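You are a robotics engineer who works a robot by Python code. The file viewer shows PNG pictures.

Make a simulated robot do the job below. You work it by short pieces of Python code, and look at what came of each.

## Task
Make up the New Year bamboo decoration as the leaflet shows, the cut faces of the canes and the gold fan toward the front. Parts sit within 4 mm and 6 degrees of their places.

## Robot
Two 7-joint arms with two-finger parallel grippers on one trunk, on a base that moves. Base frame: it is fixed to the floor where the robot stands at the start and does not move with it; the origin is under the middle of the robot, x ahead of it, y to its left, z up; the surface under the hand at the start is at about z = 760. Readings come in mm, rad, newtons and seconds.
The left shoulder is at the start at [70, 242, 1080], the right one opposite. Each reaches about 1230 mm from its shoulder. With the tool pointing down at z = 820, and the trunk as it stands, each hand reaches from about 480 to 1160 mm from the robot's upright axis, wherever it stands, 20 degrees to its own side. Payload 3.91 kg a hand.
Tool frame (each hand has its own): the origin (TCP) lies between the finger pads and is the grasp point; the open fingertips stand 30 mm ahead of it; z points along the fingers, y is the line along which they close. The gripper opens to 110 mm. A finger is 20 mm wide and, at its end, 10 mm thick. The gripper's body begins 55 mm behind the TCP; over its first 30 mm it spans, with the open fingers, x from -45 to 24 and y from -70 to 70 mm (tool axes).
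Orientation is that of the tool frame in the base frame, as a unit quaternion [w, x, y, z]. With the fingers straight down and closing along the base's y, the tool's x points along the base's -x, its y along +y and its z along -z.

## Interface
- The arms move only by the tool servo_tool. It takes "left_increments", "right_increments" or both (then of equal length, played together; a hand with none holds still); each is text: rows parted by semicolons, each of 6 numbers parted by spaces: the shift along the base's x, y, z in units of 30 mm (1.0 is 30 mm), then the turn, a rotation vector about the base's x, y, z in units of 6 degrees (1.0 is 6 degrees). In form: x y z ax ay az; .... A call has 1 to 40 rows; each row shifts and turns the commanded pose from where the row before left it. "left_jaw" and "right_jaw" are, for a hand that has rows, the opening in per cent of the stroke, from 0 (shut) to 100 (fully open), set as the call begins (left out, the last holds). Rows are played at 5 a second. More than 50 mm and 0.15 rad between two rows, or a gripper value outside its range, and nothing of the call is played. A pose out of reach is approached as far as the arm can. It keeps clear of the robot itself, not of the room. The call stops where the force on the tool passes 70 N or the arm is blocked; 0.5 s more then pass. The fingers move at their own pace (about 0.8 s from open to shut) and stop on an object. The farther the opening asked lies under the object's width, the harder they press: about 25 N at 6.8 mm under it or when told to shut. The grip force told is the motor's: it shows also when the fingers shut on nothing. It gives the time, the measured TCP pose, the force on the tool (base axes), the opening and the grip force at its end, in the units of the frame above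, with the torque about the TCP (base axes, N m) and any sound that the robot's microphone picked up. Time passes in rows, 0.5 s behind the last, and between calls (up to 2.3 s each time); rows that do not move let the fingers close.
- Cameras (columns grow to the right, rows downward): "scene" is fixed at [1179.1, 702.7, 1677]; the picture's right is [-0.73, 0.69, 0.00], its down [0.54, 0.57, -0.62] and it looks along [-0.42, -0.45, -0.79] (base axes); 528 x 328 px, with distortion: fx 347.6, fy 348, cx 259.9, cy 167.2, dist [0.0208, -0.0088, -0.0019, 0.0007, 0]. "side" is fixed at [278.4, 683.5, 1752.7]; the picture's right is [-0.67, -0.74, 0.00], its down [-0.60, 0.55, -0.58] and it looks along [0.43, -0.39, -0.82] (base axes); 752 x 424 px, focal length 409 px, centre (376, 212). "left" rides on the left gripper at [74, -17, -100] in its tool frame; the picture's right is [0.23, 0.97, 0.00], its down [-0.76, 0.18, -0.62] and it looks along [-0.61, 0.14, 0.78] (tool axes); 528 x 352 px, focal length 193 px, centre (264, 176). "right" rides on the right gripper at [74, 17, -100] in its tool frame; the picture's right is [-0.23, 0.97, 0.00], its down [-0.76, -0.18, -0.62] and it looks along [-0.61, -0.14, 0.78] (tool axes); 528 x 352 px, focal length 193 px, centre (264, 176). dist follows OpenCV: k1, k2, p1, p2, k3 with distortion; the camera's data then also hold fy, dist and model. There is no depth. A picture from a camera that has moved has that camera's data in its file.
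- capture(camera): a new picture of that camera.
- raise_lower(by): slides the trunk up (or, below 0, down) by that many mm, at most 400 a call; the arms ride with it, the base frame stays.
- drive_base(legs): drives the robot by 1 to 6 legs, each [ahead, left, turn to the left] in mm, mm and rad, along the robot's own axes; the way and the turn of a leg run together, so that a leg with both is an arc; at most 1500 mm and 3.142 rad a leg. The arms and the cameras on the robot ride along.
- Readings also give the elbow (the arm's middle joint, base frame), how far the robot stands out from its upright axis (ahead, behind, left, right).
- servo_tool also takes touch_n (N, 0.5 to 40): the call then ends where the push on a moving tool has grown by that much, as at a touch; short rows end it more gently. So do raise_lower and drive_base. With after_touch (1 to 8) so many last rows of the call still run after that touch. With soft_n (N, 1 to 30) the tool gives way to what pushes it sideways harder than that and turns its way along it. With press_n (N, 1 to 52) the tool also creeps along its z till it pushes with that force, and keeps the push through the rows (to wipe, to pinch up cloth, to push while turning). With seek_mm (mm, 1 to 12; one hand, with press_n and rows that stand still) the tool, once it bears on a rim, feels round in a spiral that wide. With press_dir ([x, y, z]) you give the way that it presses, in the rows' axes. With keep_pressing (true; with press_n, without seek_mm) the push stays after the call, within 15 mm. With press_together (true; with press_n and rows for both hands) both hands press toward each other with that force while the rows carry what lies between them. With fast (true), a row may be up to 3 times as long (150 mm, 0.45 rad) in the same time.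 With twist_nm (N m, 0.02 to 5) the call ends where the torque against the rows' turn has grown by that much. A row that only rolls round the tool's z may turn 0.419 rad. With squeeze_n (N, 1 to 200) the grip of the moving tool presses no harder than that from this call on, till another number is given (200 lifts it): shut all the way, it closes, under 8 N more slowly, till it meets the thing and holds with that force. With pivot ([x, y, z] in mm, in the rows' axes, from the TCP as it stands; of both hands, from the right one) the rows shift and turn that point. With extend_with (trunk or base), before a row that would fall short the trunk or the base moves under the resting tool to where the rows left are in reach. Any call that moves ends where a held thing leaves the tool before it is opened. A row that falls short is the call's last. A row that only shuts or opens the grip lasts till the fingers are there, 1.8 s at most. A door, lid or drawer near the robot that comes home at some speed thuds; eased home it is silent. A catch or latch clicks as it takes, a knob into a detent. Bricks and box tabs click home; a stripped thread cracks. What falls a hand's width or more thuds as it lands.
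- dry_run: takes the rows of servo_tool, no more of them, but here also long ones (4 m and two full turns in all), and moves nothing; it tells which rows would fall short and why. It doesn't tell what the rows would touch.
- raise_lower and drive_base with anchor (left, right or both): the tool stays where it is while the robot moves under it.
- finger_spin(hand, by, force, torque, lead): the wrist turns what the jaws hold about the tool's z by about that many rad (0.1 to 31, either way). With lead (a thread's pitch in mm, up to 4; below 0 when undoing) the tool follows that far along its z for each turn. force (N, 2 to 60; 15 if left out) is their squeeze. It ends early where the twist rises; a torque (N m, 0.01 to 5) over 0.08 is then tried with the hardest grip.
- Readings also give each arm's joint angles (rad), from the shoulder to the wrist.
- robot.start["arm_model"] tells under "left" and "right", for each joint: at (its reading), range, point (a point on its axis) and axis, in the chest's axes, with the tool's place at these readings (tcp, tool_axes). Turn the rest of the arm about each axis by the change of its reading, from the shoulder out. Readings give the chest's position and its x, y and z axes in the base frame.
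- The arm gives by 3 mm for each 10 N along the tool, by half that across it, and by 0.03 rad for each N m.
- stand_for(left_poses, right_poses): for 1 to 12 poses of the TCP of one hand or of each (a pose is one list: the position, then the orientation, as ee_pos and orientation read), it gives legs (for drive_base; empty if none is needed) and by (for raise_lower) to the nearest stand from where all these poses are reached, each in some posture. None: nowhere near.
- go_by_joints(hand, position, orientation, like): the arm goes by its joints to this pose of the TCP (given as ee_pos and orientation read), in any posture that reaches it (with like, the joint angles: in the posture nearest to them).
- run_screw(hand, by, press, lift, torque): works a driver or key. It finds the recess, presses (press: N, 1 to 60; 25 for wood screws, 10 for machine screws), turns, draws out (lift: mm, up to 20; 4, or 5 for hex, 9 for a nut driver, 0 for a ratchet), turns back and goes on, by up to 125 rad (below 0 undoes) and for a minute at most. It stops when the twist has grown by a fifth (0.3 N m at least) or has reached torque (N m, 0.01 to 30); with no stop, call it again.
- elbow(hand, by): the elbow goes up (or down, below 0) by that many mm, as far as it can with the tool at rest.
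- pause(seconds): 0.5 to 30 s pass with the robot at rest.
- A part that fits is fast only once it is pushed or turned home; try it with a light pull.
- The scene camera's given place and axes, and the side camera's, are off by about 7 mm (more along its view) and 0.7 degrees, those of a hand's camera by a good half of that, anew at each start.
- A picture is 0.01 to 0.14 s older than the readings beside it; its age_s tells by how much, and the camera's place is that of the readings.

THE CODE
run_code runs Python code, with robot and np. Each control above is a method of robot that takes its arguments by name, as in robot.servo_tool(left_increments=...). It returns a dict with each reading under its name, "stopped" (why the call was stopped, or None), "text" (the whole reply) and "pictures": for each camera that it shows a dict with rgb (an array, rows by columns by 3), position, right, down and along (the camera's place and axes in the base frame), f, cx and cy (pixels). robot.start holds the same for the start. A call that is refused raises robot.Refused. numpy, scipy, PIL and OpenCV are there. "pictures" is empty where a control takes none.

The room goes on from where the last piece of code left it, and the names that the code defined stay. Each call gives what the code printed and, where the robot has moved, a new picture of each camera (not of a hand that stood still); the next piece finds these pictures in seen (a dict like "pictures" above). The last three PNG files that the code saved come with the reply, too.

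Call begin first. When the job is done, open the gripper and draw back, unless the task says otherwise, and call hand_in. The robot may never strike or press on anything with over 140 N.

Request:
begin()

```text
The code runs in /workdir/runs/start0.
time_s: 0.0
left_ee_pos: [564.6, 586.7, 1053.7]
left_orientation: [0.0, 0.0, 1.0, 0.0]
left_force: [1.0, 0.3, 0.0]
left_torque: [-0.01, 0.02, 0.02]
left_width: 110.1
left_gripper_force: 0.1
left_joint angles: [0.106, 1.763, 0.103, 2.023, 1.829, -1.669, 0.464]
left_elbow: [93.4, 769.7, 1189.8]
right_ee_pos: [739.6, 32.4, 1110.1]
right_orientation: [0.0, 0.0, 1.0, -0.002]
right_force: [-0.2, 0.1, -0.2]
right_torque: [0.02, -0.01, 0.02]
right_width: 110.2
right_gripper_force: 0.0
right_joint angles: [1.607, 0.379, -1.182, 1.688, -1.492, 1.962, -1.812]
right_elbow: [580.6, -409.2, 1111.9]
trunk travel left (down, up): [-525.0, 415.0]
robot x, y, heading: [-0.0, -0.9, 0.006]
stands out: [794.0, 270.0, 866.0, 495.0]
chest position: [9.2, 4.0, 1080.1]
chest axes: [[1.0, 0.0, -0.0081], [0.0, 1.0, -0.0039], [0.0081, 0.0039, 1.0]]
at 0 s; pictures: scene, right, left, side
```

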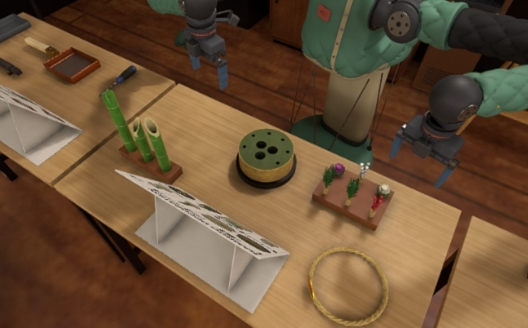

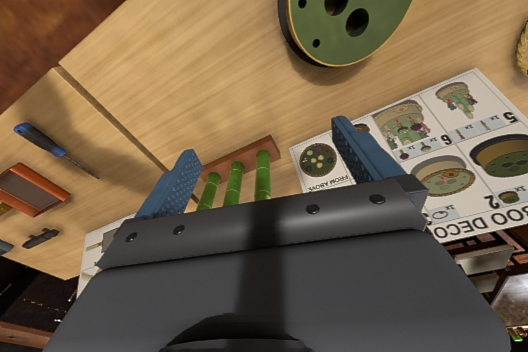

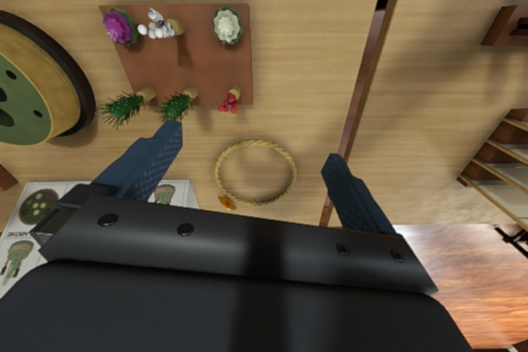

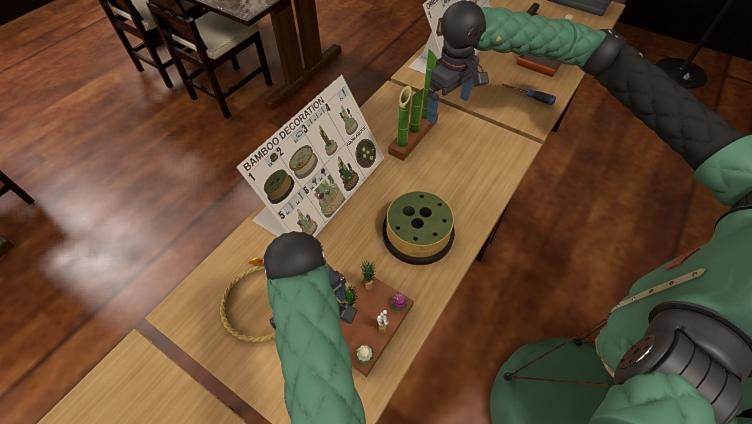

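```python
import numpy as np, cv2, json
from PIL import Image
print(robot.start.keys())
P=robot.start['pictures']
for k,v in P.items():
    print(k,{a:(b if a!='rgb' else b.shape) for a,b in v.items()})
print(robot.start['arm_model'])
def crop(img,box,s,name):
    x0,y0,x1,y1=box
    im=Image.fromarray(img[y0:y1,x0:x1]).resize((int((x1-x0)*s),int((y1-y0)*s)),Image.BICUBIC)
    im.save(name)
crop(P['side']['rgb'],(225,60,400,250),6,'a.png')
crop(P['side']['rgb'],(200,20,500,390),3,'b.png')
crop(P['scene']['rgb'],(80,70,420,328),4,'c.png')
```

```text
dict_keys(['stopped', 'text', 'time_s', 'left_ee_pos', 'left_orientation', 'left_force', 'left_torque', 'left_width', 'left_gripper_force', 'left_joint angles', 'left_elbow', 'right_ee_pos', 'right_orientation', 'right_force', 'right_torque', 'right_width', 'right_gripper_force', 'right_joint angles', 'right_elbow', 'trunk travel left (down, up)', 'robot x, y, heading', 'stands out', 'chest position', 'chest axes', 'pictures', 'arm_model'])
scene {'position': array([1179.1,  702.7, 1677. ]), 'right': array([-0.7265,  0.6872,  0.    ]), 'down': array([ 0.5402,  0.571 , -0.6182]), 'along': array([-0.4248, -0.4491, -0.786 ]), 'f': 347.6, 'cx': 259.9, 'cy': 167.2, 'fy': 348.0, 'dist': array([ 0.0208, -0.0088, -0.0019,  0.0007,  0.    ]), 'model': 'radial', 'age_s': 0.063, 'rgb': (328, 528, 3)}
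right {'position': array([ 666.8,   48.9, 1211.9]), 'right': array([ 0.2278,  0.9737, -0.0017]), 'down': array([ 0.7626, -0.1773,  0.6221]), 'along': array([ 0.6054, -0.143 , -0.7829]), 'f': 192.6, 'cx': 264.0, 'cy': 176.0, 'age_s': 0.035, 'rgb': (352, 528, 3)}
left {'position': array([ 490.5,  568.9, 1152.9]), 'right': array([-2.273e-01,  9.739e-01,  2.000e-04]), 'down': array([0.7622, 0.1778, 0.6225]), 'along': array([ 0.6062,  0.1416, -0.7826]), 'f': 192.6, 'cx': 264.0, 'cy': 176.0, 'age_s': 0.039, 'rgb': (352, 528, 3)}
side {'position': array([ 278.4,  683.5, 1752.7]), 'right': array([-0.6742, -0.7386,  0.    ]), 'down': array([-0.6034,  0.5508, -0.5767]), 'along': array([ 0.4259, -0.3888, -0.8169]), 'f': 408.6, 'cx': 376.0, 'cy': 212.0, 'age_s': 0.06, 'rgb': (424, 752, 3)}
{'left': {'at': [0.10664, 1.76191, 0.10315, 2.02353, 1.82876, -1.66888, 0.46496], 'range': [[-1.15192, 2.96706], [-0.40143, 2.56563], [-2.56563, 2.56563], [0.03491, 2.51327], [-2.86234, 2.86234], [-2.00713, 2.00713], [-3.00197, 3.00197]], 'point': [[61.2, 151.7, 1.8], [61.2, 238.3, 2.2], [57.7, 397.5, 33.4], [85.7, 768.1, 114.3], [242.6, 729.0, 141.5], [544.0, 577.2, 178.3], [544.8, 577.6, 123.3]], 'axis': [[0.0, -1.0, -0.0039], [0.9934, -0.0004, 0.1145], [0.0218, -0.981, -0.1926], [0.2142, 0.1927, -0.9576], [-0.8877, 0.4474, -0.1085], [-0.4487, -0.8936, -0.0138], [-0.0156, -0.0076, 0.9998]], 'slides': [False, False, False, False, False, False, False], 'tcp': [546.9, 578.6, -11.7], 'tool_axes': [[-0.9999, 0.0006, -0.0156], [0.0004, 1.0, 0.0076], [0.0156, 0.0076, -0.9998]]}, 'right': {'at': [1.6071, 0.37856, -1.18176, 1.68721, -1.49208, 1.96158, -1.81165], 'range': [[-1.15192, 2.96706], [-0.40143, 2.56563], [-2.56563, 2.56563], [0.03491, 2.51327], [-2.86234, 2.86234], [-2.00713, 2.00713], [-3.00197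, 3.00197]], 'point': [[61.2, -160.1, 0.6], [61.2, -246.7, 0.3], [211.8, -306.7, 6.8], [575.3, -414.7, 36.6], [645.2, -281.6, 102.1], [718.1, 22.3, 234.5], [718.9, 22.7, 179.5]], 'axis': [[0.0, -1.0, -0.0039], [0.0445, 0.0039, -0.999], [0.9283, -0.3697, 0.0399], [-0.1811, -0.356, 0.9168], [0.2146, 0.8954, 0.3901], [-0.971, 0.2386, -0.0134], [0.0154, 0.0065, -0.9999]], 'slides': [False, False, False, False, False, False, False], 'tcp': [721.0, 23.5, 44.6], 'tool_axes': [[-0.9999, 0.0001, -0.0154], [0.0, 1.0, 0.0065], [0.0154, 0.0065, -0.9999]]}}
at 0 s; pictures: a.png, b.png, c.png
```

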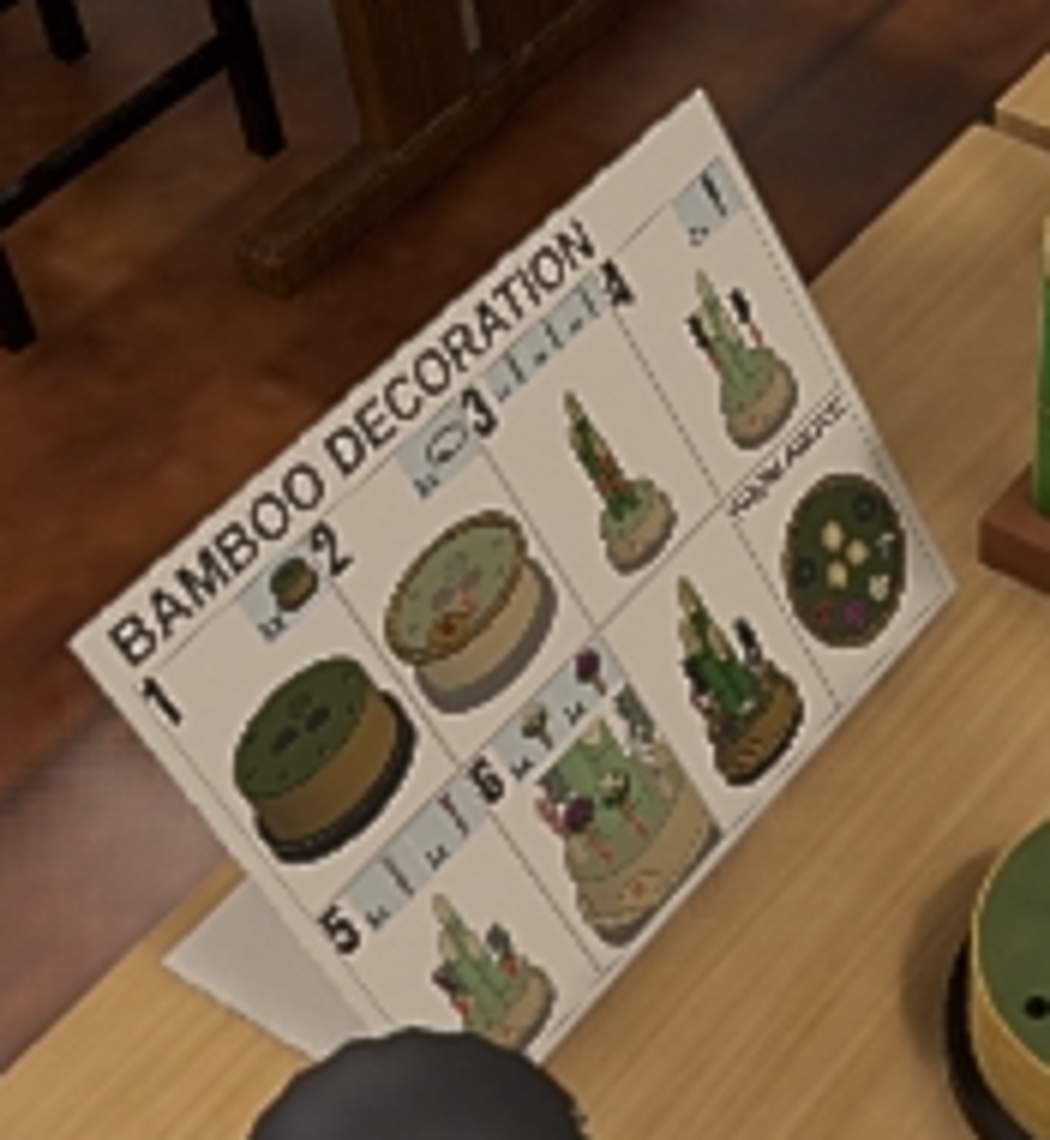

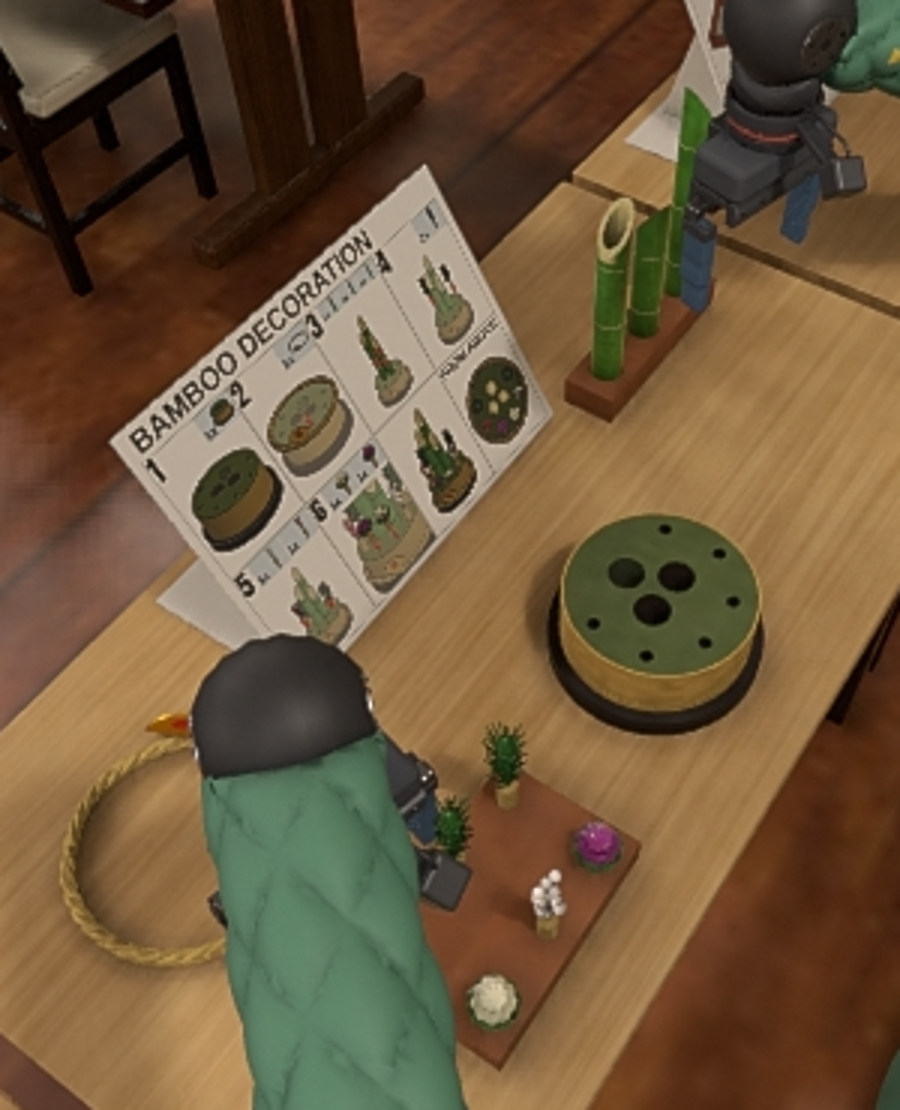

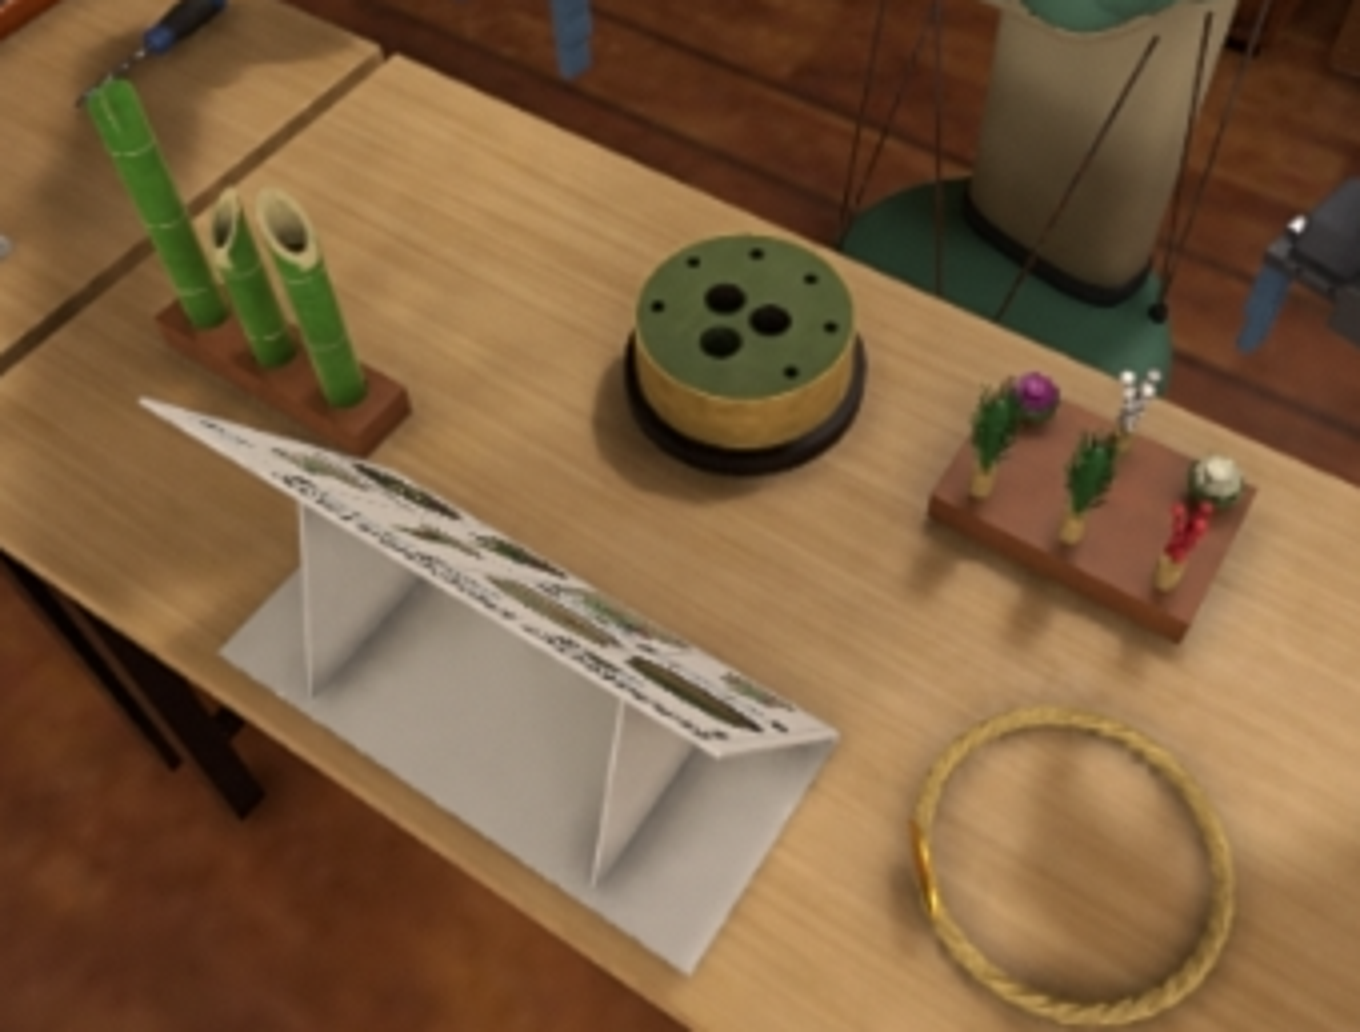

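```python
from scipy.spatial.transform import Rotation as Rot
from scipy.optimize import least_squares
np.set_printoptions(precision=2,suppress=True,linewidth=160)
def ray(c,u,v):
    f=c['f'];fy=c.get('fy',f)
    if 'dist' in c:
        K=np.array([[f,0,c['cx']],[0,fy,c['cy']],[0,0,1]])
        x,y=cv2.undistortPoints(np.array([[[u,v]]],float),K,np.array(c['dist'],float))[0,0]
    else:
        x=(u-c['cx'])/f;y=(v-c['cy'])/fy
    d=x*np.array(c['right'])+y*np.array(c['down'])+np.array(c['along'])
    return np.array(c['position'],float),d/np.linalg.norm(d)
def onz(c,u,v,z):
    o,d=ray(c,u,v);return o+d*(z-o[2])/d[2]
def proj(c,p):
    p=np.atleast_2d(np.array(p,float))-np.array(c['position'])
    x=p@np.array(c['right']);y=p@np.array(c['down']);z=p@np.array(c['along'])
    x=x/z;y=y/z
    if 'dist' in c:
        k1,k2,p1,p2,k3=c['dist'];r2=x*x+y*y
        s=1+k1*r2+k2*r2**2+k3*r2**3
        x,y=x*s+2*p1*x*y+p2*(r2+2*x*x),y*s+p1*(r2+2*y*y)+2*p2*x*y
    return np.squeeze(np.stack([c['cx']+c['f']*x,c['cy']+c.get('fy',c['f'])*y],1))
def tri(obs):
    A=np.zeros((3,3));b=np.zeros(3);R=[]
    for c,u,v in obs:
        o,d=ray(c,u,v);M=np.eye(3)-np.outer(d,d);A+=M;b+=M@o;R.append((o,M))
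    p=np.linalg.solve(A,b)
    return p,[round(float(np.linalg.norm(M@(p-o))),1) for o,M in R]
S=P['scene'];D=P['side']
sc=lambda x,y:(S,80+x/4-.5,70+y/4-.5)
sd=lambda x,y:(D,200+x/3-.5,20+y/3-.5)
for n,a,b in [('bigback',(720,342),(626,573)),('bigR',(725,297),(677,577)),('bigL',(770,319),(653,609)),
  ('h1',(657,306),(665,529)),('h2',(693,262),(719,553)),('h3',(756,254),(733,602)),('h4',(810,279),(705,643)),('h5',(830,327),(646,656)),('h6',(791,372),(594,623)),
  ('leafTR',(140,400),(426,166)),('leafTL',(717,756),(111,441)),('purple',(1036,390),(598,842)),('white',(1217,475),(493,998)),
  ('pine1 base',(982,493),(507,803)),('rack corner',(1255,490),(499,1052)),('caneM tip',(268,190),(625,199)),('caneT tip',(120,80),(690,88)),('caneS tip',(232,188),(666,207)),('caneMbase',(345,395),(607,368))]:
    print(n,*tri([sc(*a),sd(*b)]))
for n,a in [('leafBR',sd(552,412)),('leafBL',sc(836,735)),('ring l',sc(920,850)),('ring r',sc(1228,890)),('ring t',sc(1060,715)),('ring b',sc(1100,1015)),('tablecorner',sc(395,55)),('tableedge',sc(1355,490))]:
    print(n,onz(*a,762))
```

```text
bigback [695.67 186.68 844.1 ] [3.4, 3.4]
bigR [660.93 156.05 845.22] [3.1, 3.1]
bigL [651.16 197.41 845.33] [3.4, 3.4]
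h1 [706.53 124.57 844.38] [3.5, 3.5]
h2 [653.27 109.07 845.35] [3.9, 3.9]
h3 [608.76 138.3  844.08] [3.1, 3.1]
h4 [596.26 188.42 843.8 ] [3.2, 3.2]
h5 [621.77 235.67 843.81] [2.9, 2.9]
h6 [676.52 245.97 843.83] [3.6, 3.6]
leafTR [1080.86   87.89 1019.68] [4.4, 4.4]
leafTL [ 984.    491.66 1017.96] [1.4, 1.4]
purple [534.27 377.65 817.78] [3.1, 3.1]
white [498.87 521.87 815.81] [2.5, 2.5]
pine1 base [620.47 400.52 786.52] [3.6, 3.6]
rack corner [471.17 542.93 792.57] [4.5, 4.5]
caneM tip [ 924.28  -24.82 1011.62] [4.9, 4.9]
caneT tip [ 956.85 -139.95 1058.72] [7.1, 7.1]
caneS tip [926.27 -88.95 968.96] [3.6, 3.6]
caneMbase [924.49 -15.28 794.01] [6.5, 6.5]
leafBR [941.95  44.44 762.  ]
leafBL [837.08 457.66 762.  ]
ring l [855.38 551.99 762.  ]
ring r [729.38 706.63 762.  ]
ring t [711.16 555.79 762.  ]
ring b [851.83 696.24 762.  ]
tablecorner [ 627.3  -370.11  762.  ]
tableedge [390.24 596.05 762.  ]
at 0 s; pictures: none, as the robot has not moved
```

```python
ST={'r':robot.start}
def q2R(q): return Rot.from_quat([q[1],q[2],q[3],q[0]]).as_matrix()
def R2q(R):
    x,y,z,w=Rot.from_matrix(R).as_quat();return [float(w),float(x),float(y),float(z)]
def pose(h):
    r=ST['r'];return np.array(r[h+'_ee_pos'],float),q2R(r[h+'_orientation'])
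def Rz(d): return Rot.from_euler('z',d,degrees=True).as_matrix()
def Ry(d): return Rot.from_euler('y',d,degrees=True).as_matrix()
def Rx(d): return Rot.from_euler('x',d,degrees=True).as_matrix()
DOWN=np.array([[-1,0,0],[0,1,0],[0,0,-1.]])
def ori(yaw,pitch=0,roll=0):
    # pitch: lean of fingers forward from straight down; roll about tool z
    return Rz(yaw)@Ry(-pitch)@DOWN@Rz(roll)
def mkrows(p0,R0,p1,R1,step=25,astep=6,n=None):
    dp=np.array(p1,float)-p0; rv=Rot.from_matrix(R1@R0.T).as_rotvec(degrees=True)
    if n is None: n=int(max(1,np.ceil(np.linalg.norm(dp)/step),np.ceil(np.linalg.norm(rv)/astep)))
    return [np.r_[dp/n/30,rv/n/6]]*n
def txt(rows): return '; '.join(' '.join('%.5f'%x for x in r) for r in rows)
def upd(r):
    if isinstance(r,dict) and 'left_ee_pos' in r and 'right_ee_pos' in r: ST['r']=r
    elif isinstance(r,dict): ST['r']={**ST['r'],**r}
    return r
def rep(h,r=None):
    r=r or ST['r']
    print(h,'t=%.1f'%r['time_s'],'pos',np.array(r[h+'_ee_pos']),'F',r[h+'_force'],'T',r[h+'_torque'],'w',r[h+'_width'],'g',r[h+'_gripper_force'],'stop:',r['stopped'])
def servo(h,rows,jaw=None,quiet=False,**kw):
    a={h+'_increments':txt(rows)}
    if jaw is not None: a[h+'_jaw']=jaw
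    r=upd(robot.servo_tool(**a,**kw))
    if not quiet: rep(h,r)
    return r
def move(h,p=None,R=None,step=25,astep=6,jaw=None,hold=0,quiet=False,**kw):
    p0,R0=pose(h)
    p=p0 if p is None else np.array(p,float); R=R0 if R is None else R
    rows=mkrows(p0,R0,p,R,step,astep)+[np.zeros(6)]*hold
    while rows:
        r=servo(h,rows[:40],jaw,quiet=True,**kw);rows=rows[40:]
        if r['stopped']: break
    p1,R1=pose(h)
    if not quiet:
        rep(h,r);print('   err',p1-p,'rot',Rot.from_matrix(R1@R.T).as_rotvec(degrees=True))
    return r
def dry(h,way):
    p0,R0=pose(h);rows=[]
    for p,R in way:
        rows+=mkrows(p0,R0,p,R,100,25);p0,R0=np.array(p,float),R
    r=robot.dry_run(**{h+'_increments':txt(rows)})
    print(r['text'] if isinstance(r,dict) else r)
def cap(c):
    r=robot.capture(camera=c);return r['pictures'][c]
LC=np.array([961,270,890.]);Ln=Rz(14)@np.array([-.866,0,.5]);Lu=Rz(14)@np.array([.5,0,.866]);Lr=Rz(14)@np.array([0,-1.,0])
Rv=ori(14,40)
pt=LC+Ln*130+Lu*50
print(pt)
dry('right',[(pt,Rv)])
```

```text
[876.02 248.81 998.3 ]
every row is in reach
at 0 s; pictures: scene, side
```

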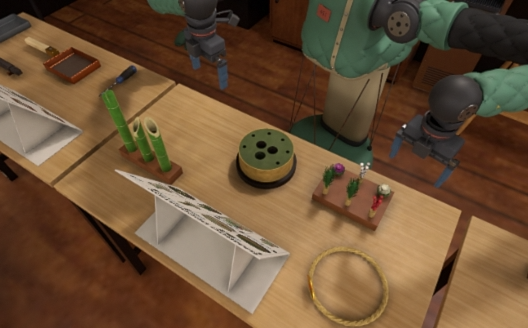

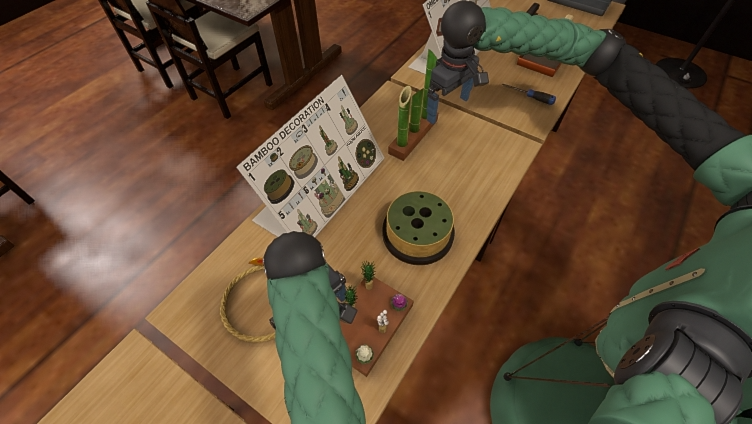

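```python
move('right',[790,220,1090],ori(14,30))
move('right',pt,Rv,hold=2)
c=cap('right')
Image.fromarray(c['rgb'][::-1,::-1]).resize((1584,1056),Image.BICUBIC).save('a.png')
print(ST['r']['right_elbow'],ST['r']['right_joint angles'])
```

```text
right t=2.7 pos [ 785.5  218.8 1089.9] F [0.5, 0.5, -0.4] T [0.0, 0.0, 0.02] w 110.2 g 0.0 stop: None
   err [-4.5 -1.2 -0.1] rot [0.1  0.23 0.19]
right t=4.7 pos [ 879.6  250.1 1000.6] F [0.9, -0.9, 0.0] T [0.01, 0.0, 0.0] w 110.2 g 0.0 stop: None
   err [3.58 1.29 2.3 ] rot [ 0.25 -0.16  0.14]
[607.4, -268.0, 1141.2] [1.684, 0.112, -1.574, 1.464, -2.108, 1.288, -1.943]
at 5 s; pictures: scene, right, side, a.png
```

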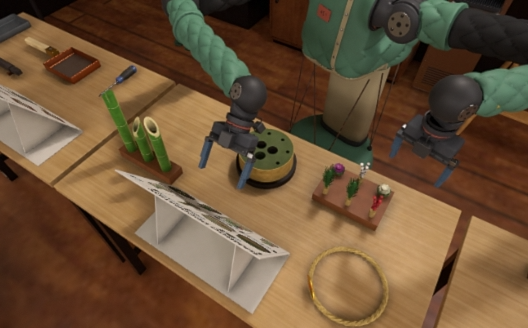

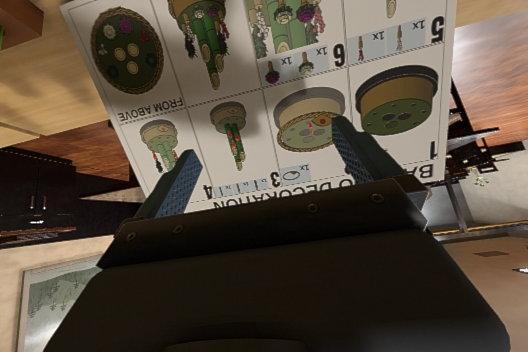

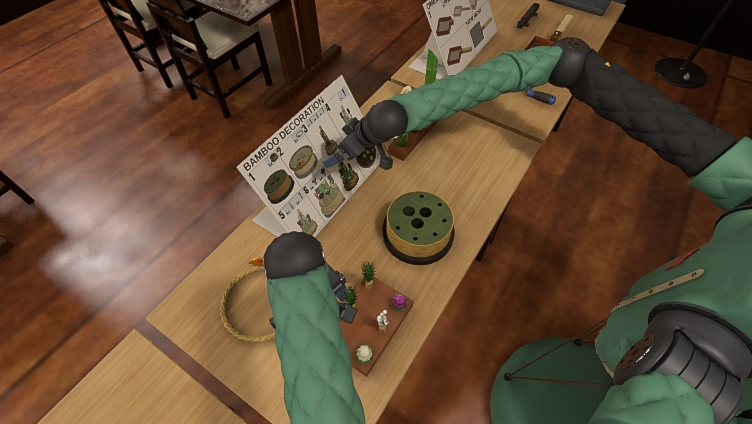

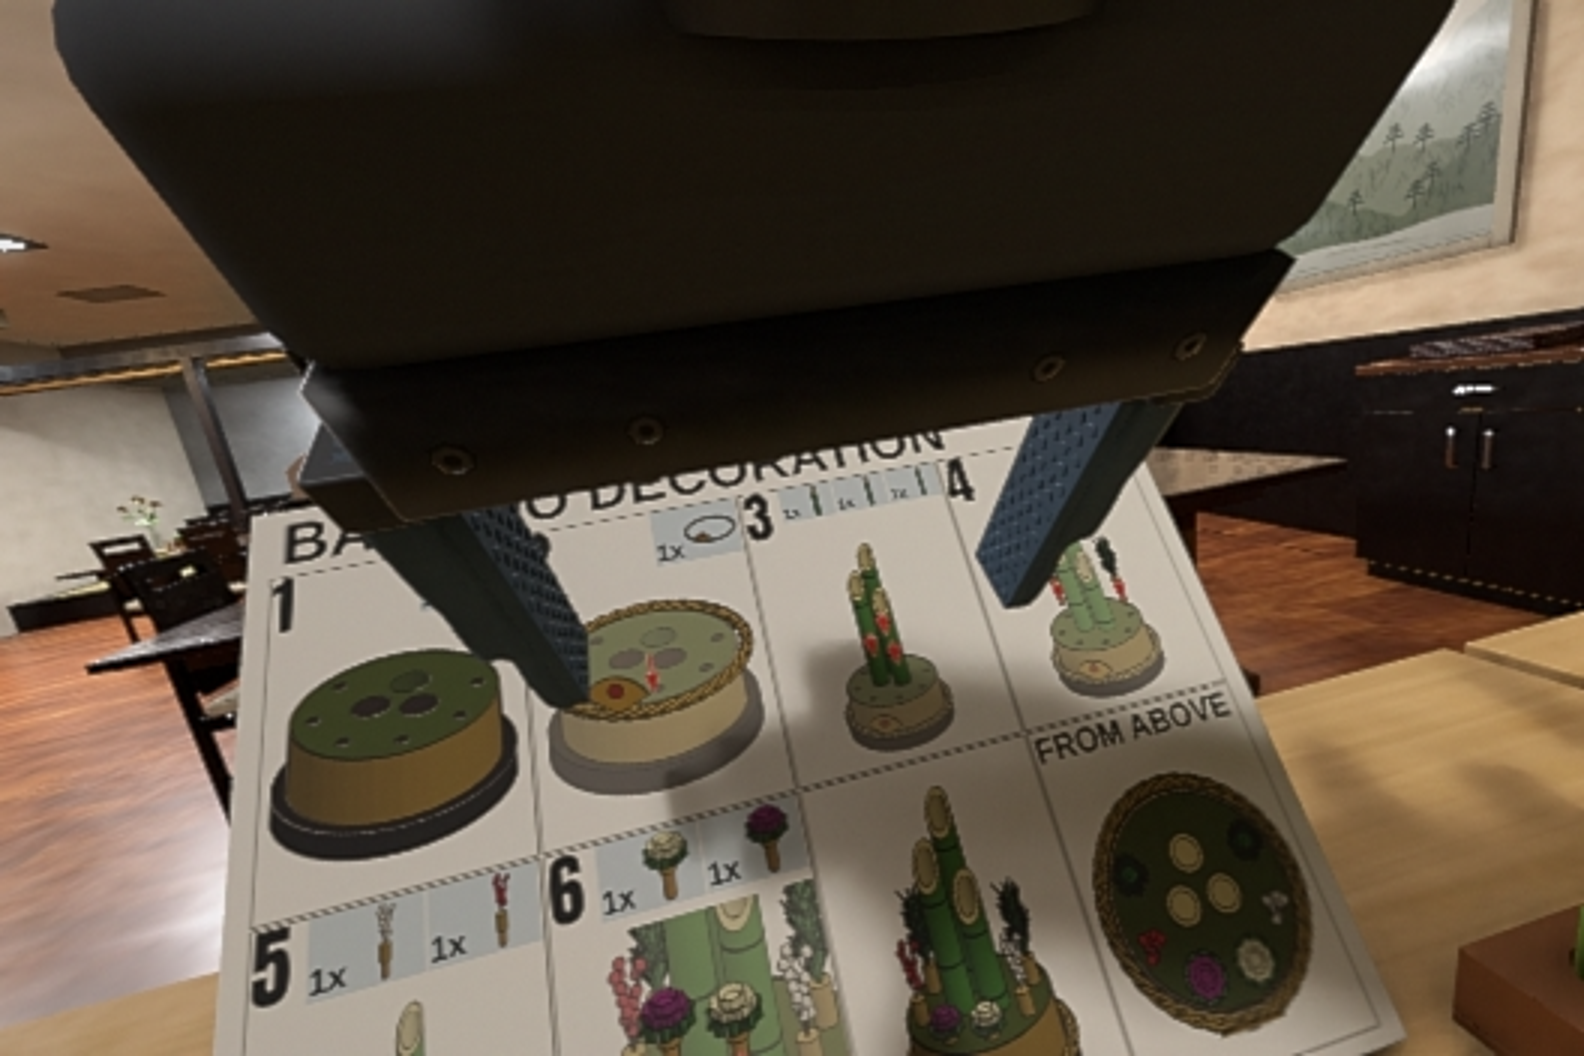

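```python
def rect(c,o,ex,ey,w,h,s):
    # image of plane: origin o = centre, ex to right, ey up; w,h mm; s px/mm
    xs=(np.arange(int(w*s))+.5)/s-w/2; ys=h/2-(np.arange(int(h*s))+.5)/s
    X,Y=np.meshgrid(xs,ys)
    pts=np.array(o)[None]+X.reshape(-1,1)*np.array(ex)+Y.reshape(-1,1)*np.array(ey)
    uv=proj(c,pts).astype(np.float32).reshape(X.shape+(2,))
    return cv2.remap(c['rgb'],uv[...,0],uv[...,1],cv2.INTER_CUBIC)
def gam(im,g=0.7): return (255*(im/255.)**g).astype(np.uint8)
LV=[]
for i,(s,u) in enumerate([(-90,-10),(30,-10),(130,-10)]):
    move('right',LC+Ln*75+Lu*u+Lr*s,Rv,hold=3)
    c=cap('right');LV.append(c)
    Image.fromarray(gam(rect(c,LC+Lr*(s*0.9)+Lu*(-40),Lr,Lu,260,230,5))).save('l%d.png'%i)
```

```text
right t=6.8 pos [868.9 340.1 919.4] F [-0.2, 0.4, -0.4] T [0.02, -0.02, -0.02] w 110.2 g 0.1 stop: None
   err [-2.45 -0.3   0.56] rot [-0.01  0.17  0.07]
right t=8.6 pos [902.1 223.3 917.1] F [-0.5, -0.4, 0.0] T [0.01, 0.01, 0.0] w 110.2 g 0.0 stop: None
   err [ 1.71 -0.67 -1.74] rot [-0.2  -0.22 -0.27]
right t=10.3 pos [924.6 126.1 919.5] F [-0.4, 0.5, 0.4] T [-0.02, 0.01, 0.04] w 110.2 g 0.1 stop: None
   err [ 0.02 -0.84  0.66] rot [-0.2  -0.22 -0.27]
at 10 s; pictures: scene, right, side, l0.png, l1.png, l2.png
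```

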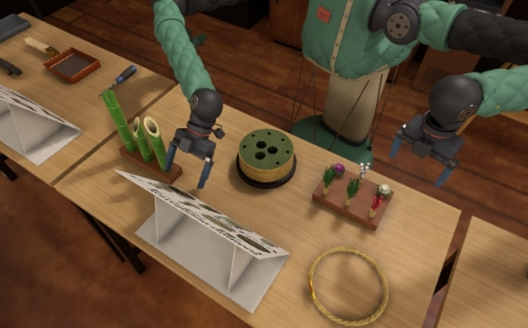

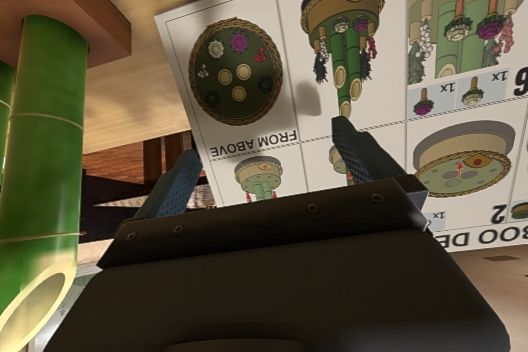

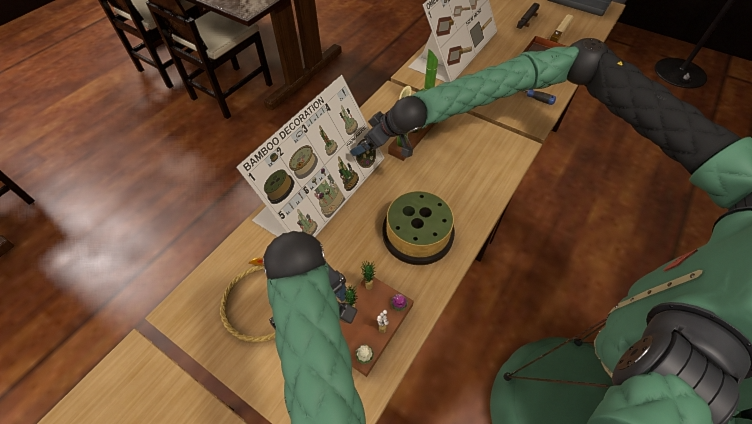

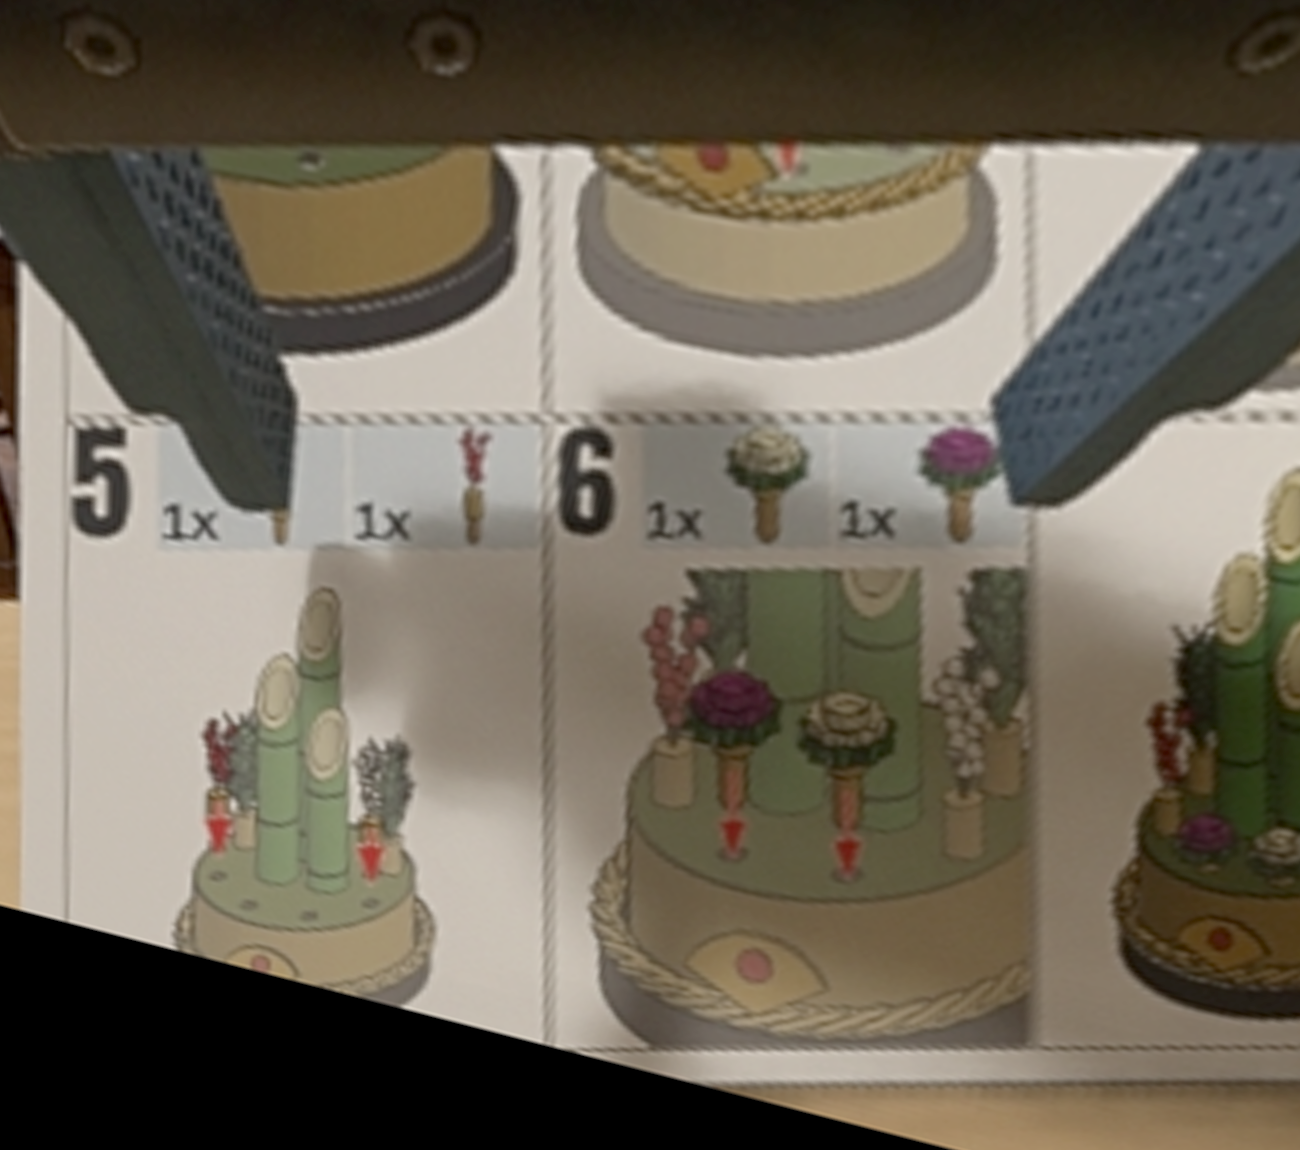

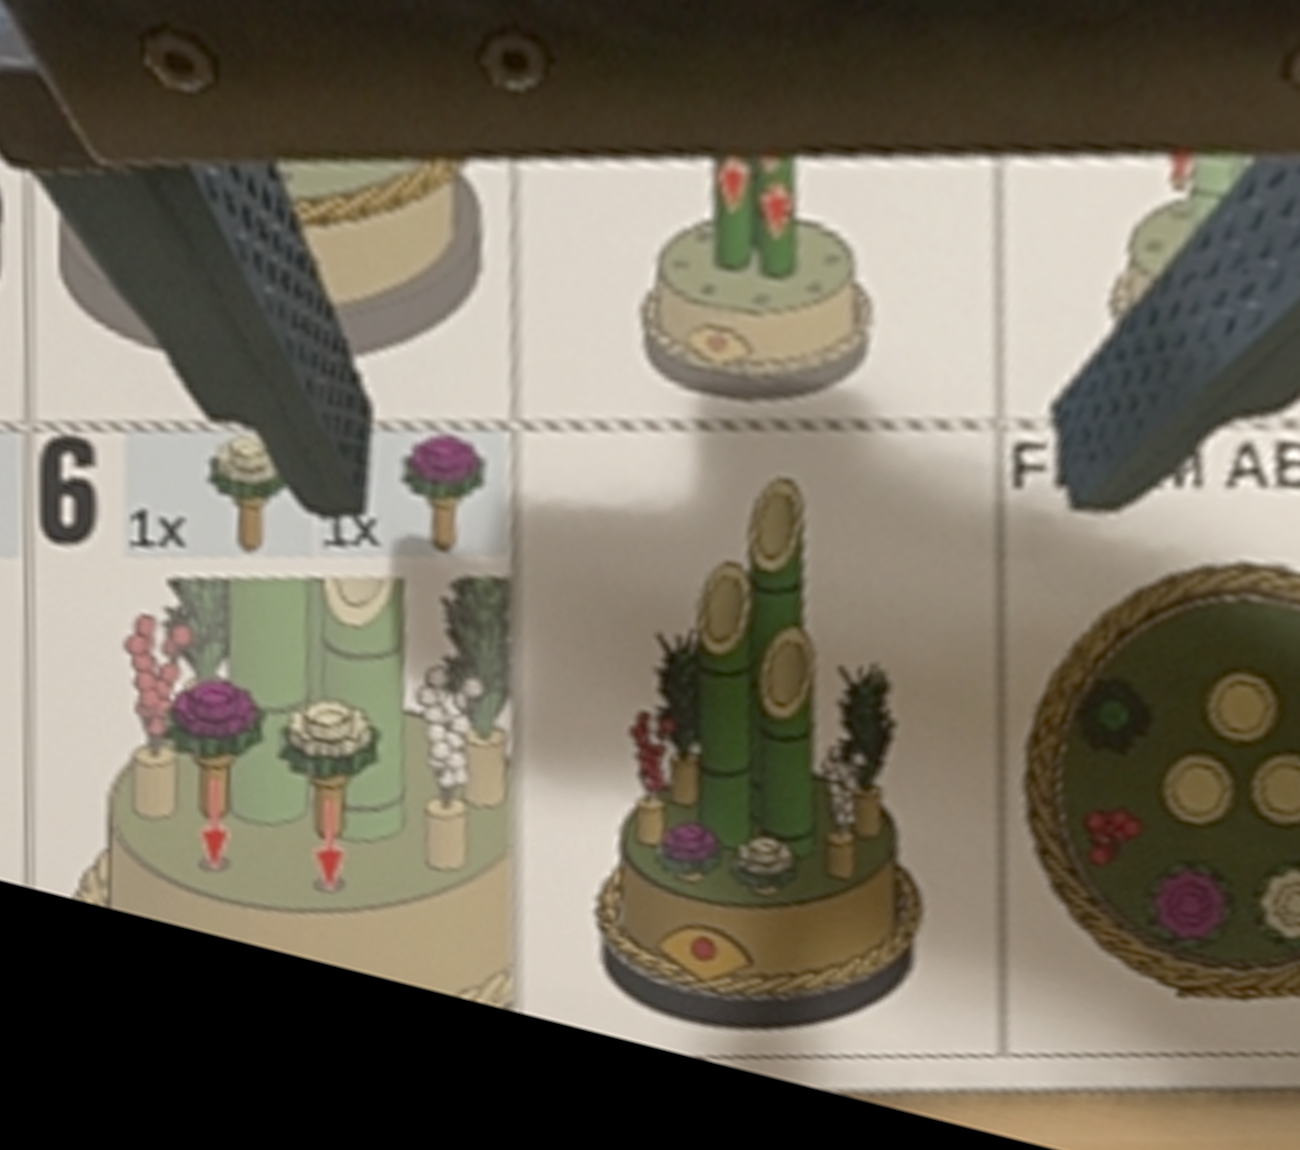

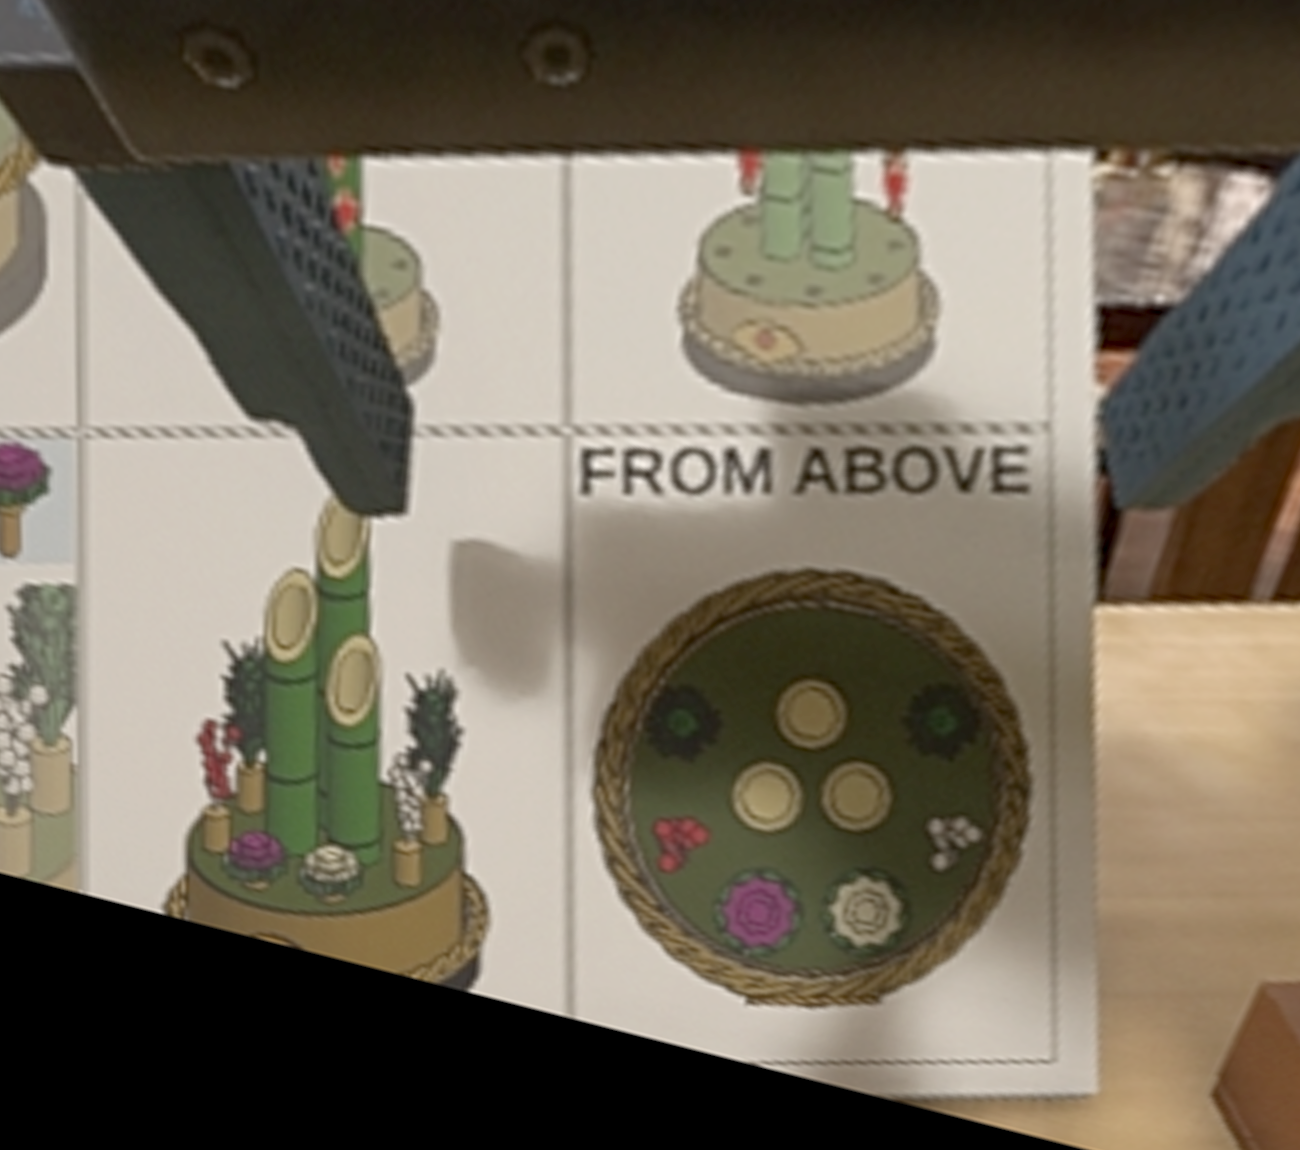

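```python
for i,(s,u) in enumerate([(100,100),(-70,100)]):
    move('right',LC+Ln*75+Lu*u+Lr*s,Rv,hold=3)
    c=cap('right');LV.append(c)
    Image.fromarray(gam(rect(c,LC+Lr*(s*0.9)+Lu*(70),Lr,Lu,280,200,5))).save('l%d.png'%i)
```

```text
right t=12.2 pos [ 971.5  170.2 1013. ] F [-0.9, -0.2, -1.0] T [0.02, 0.04, 0.03] w 110.2 g 0.1 stop: None
   err [ 0.81  0.85 -1.1 ] rot [0.1  0.4  0.37]
right t=15.1 pos [ 928.7  332.6 1018. ] F [0.0, -0.1, 0.2] T [-0.03, 0.01, 0.03] w 110.2 g 0.1 stop: None
   err [-0.86 -1.7   3.9 ] rot [-0.1  -0.21 -0.23]
at 15 s; pictures: scene, right, side, l0.png, l1.png
```

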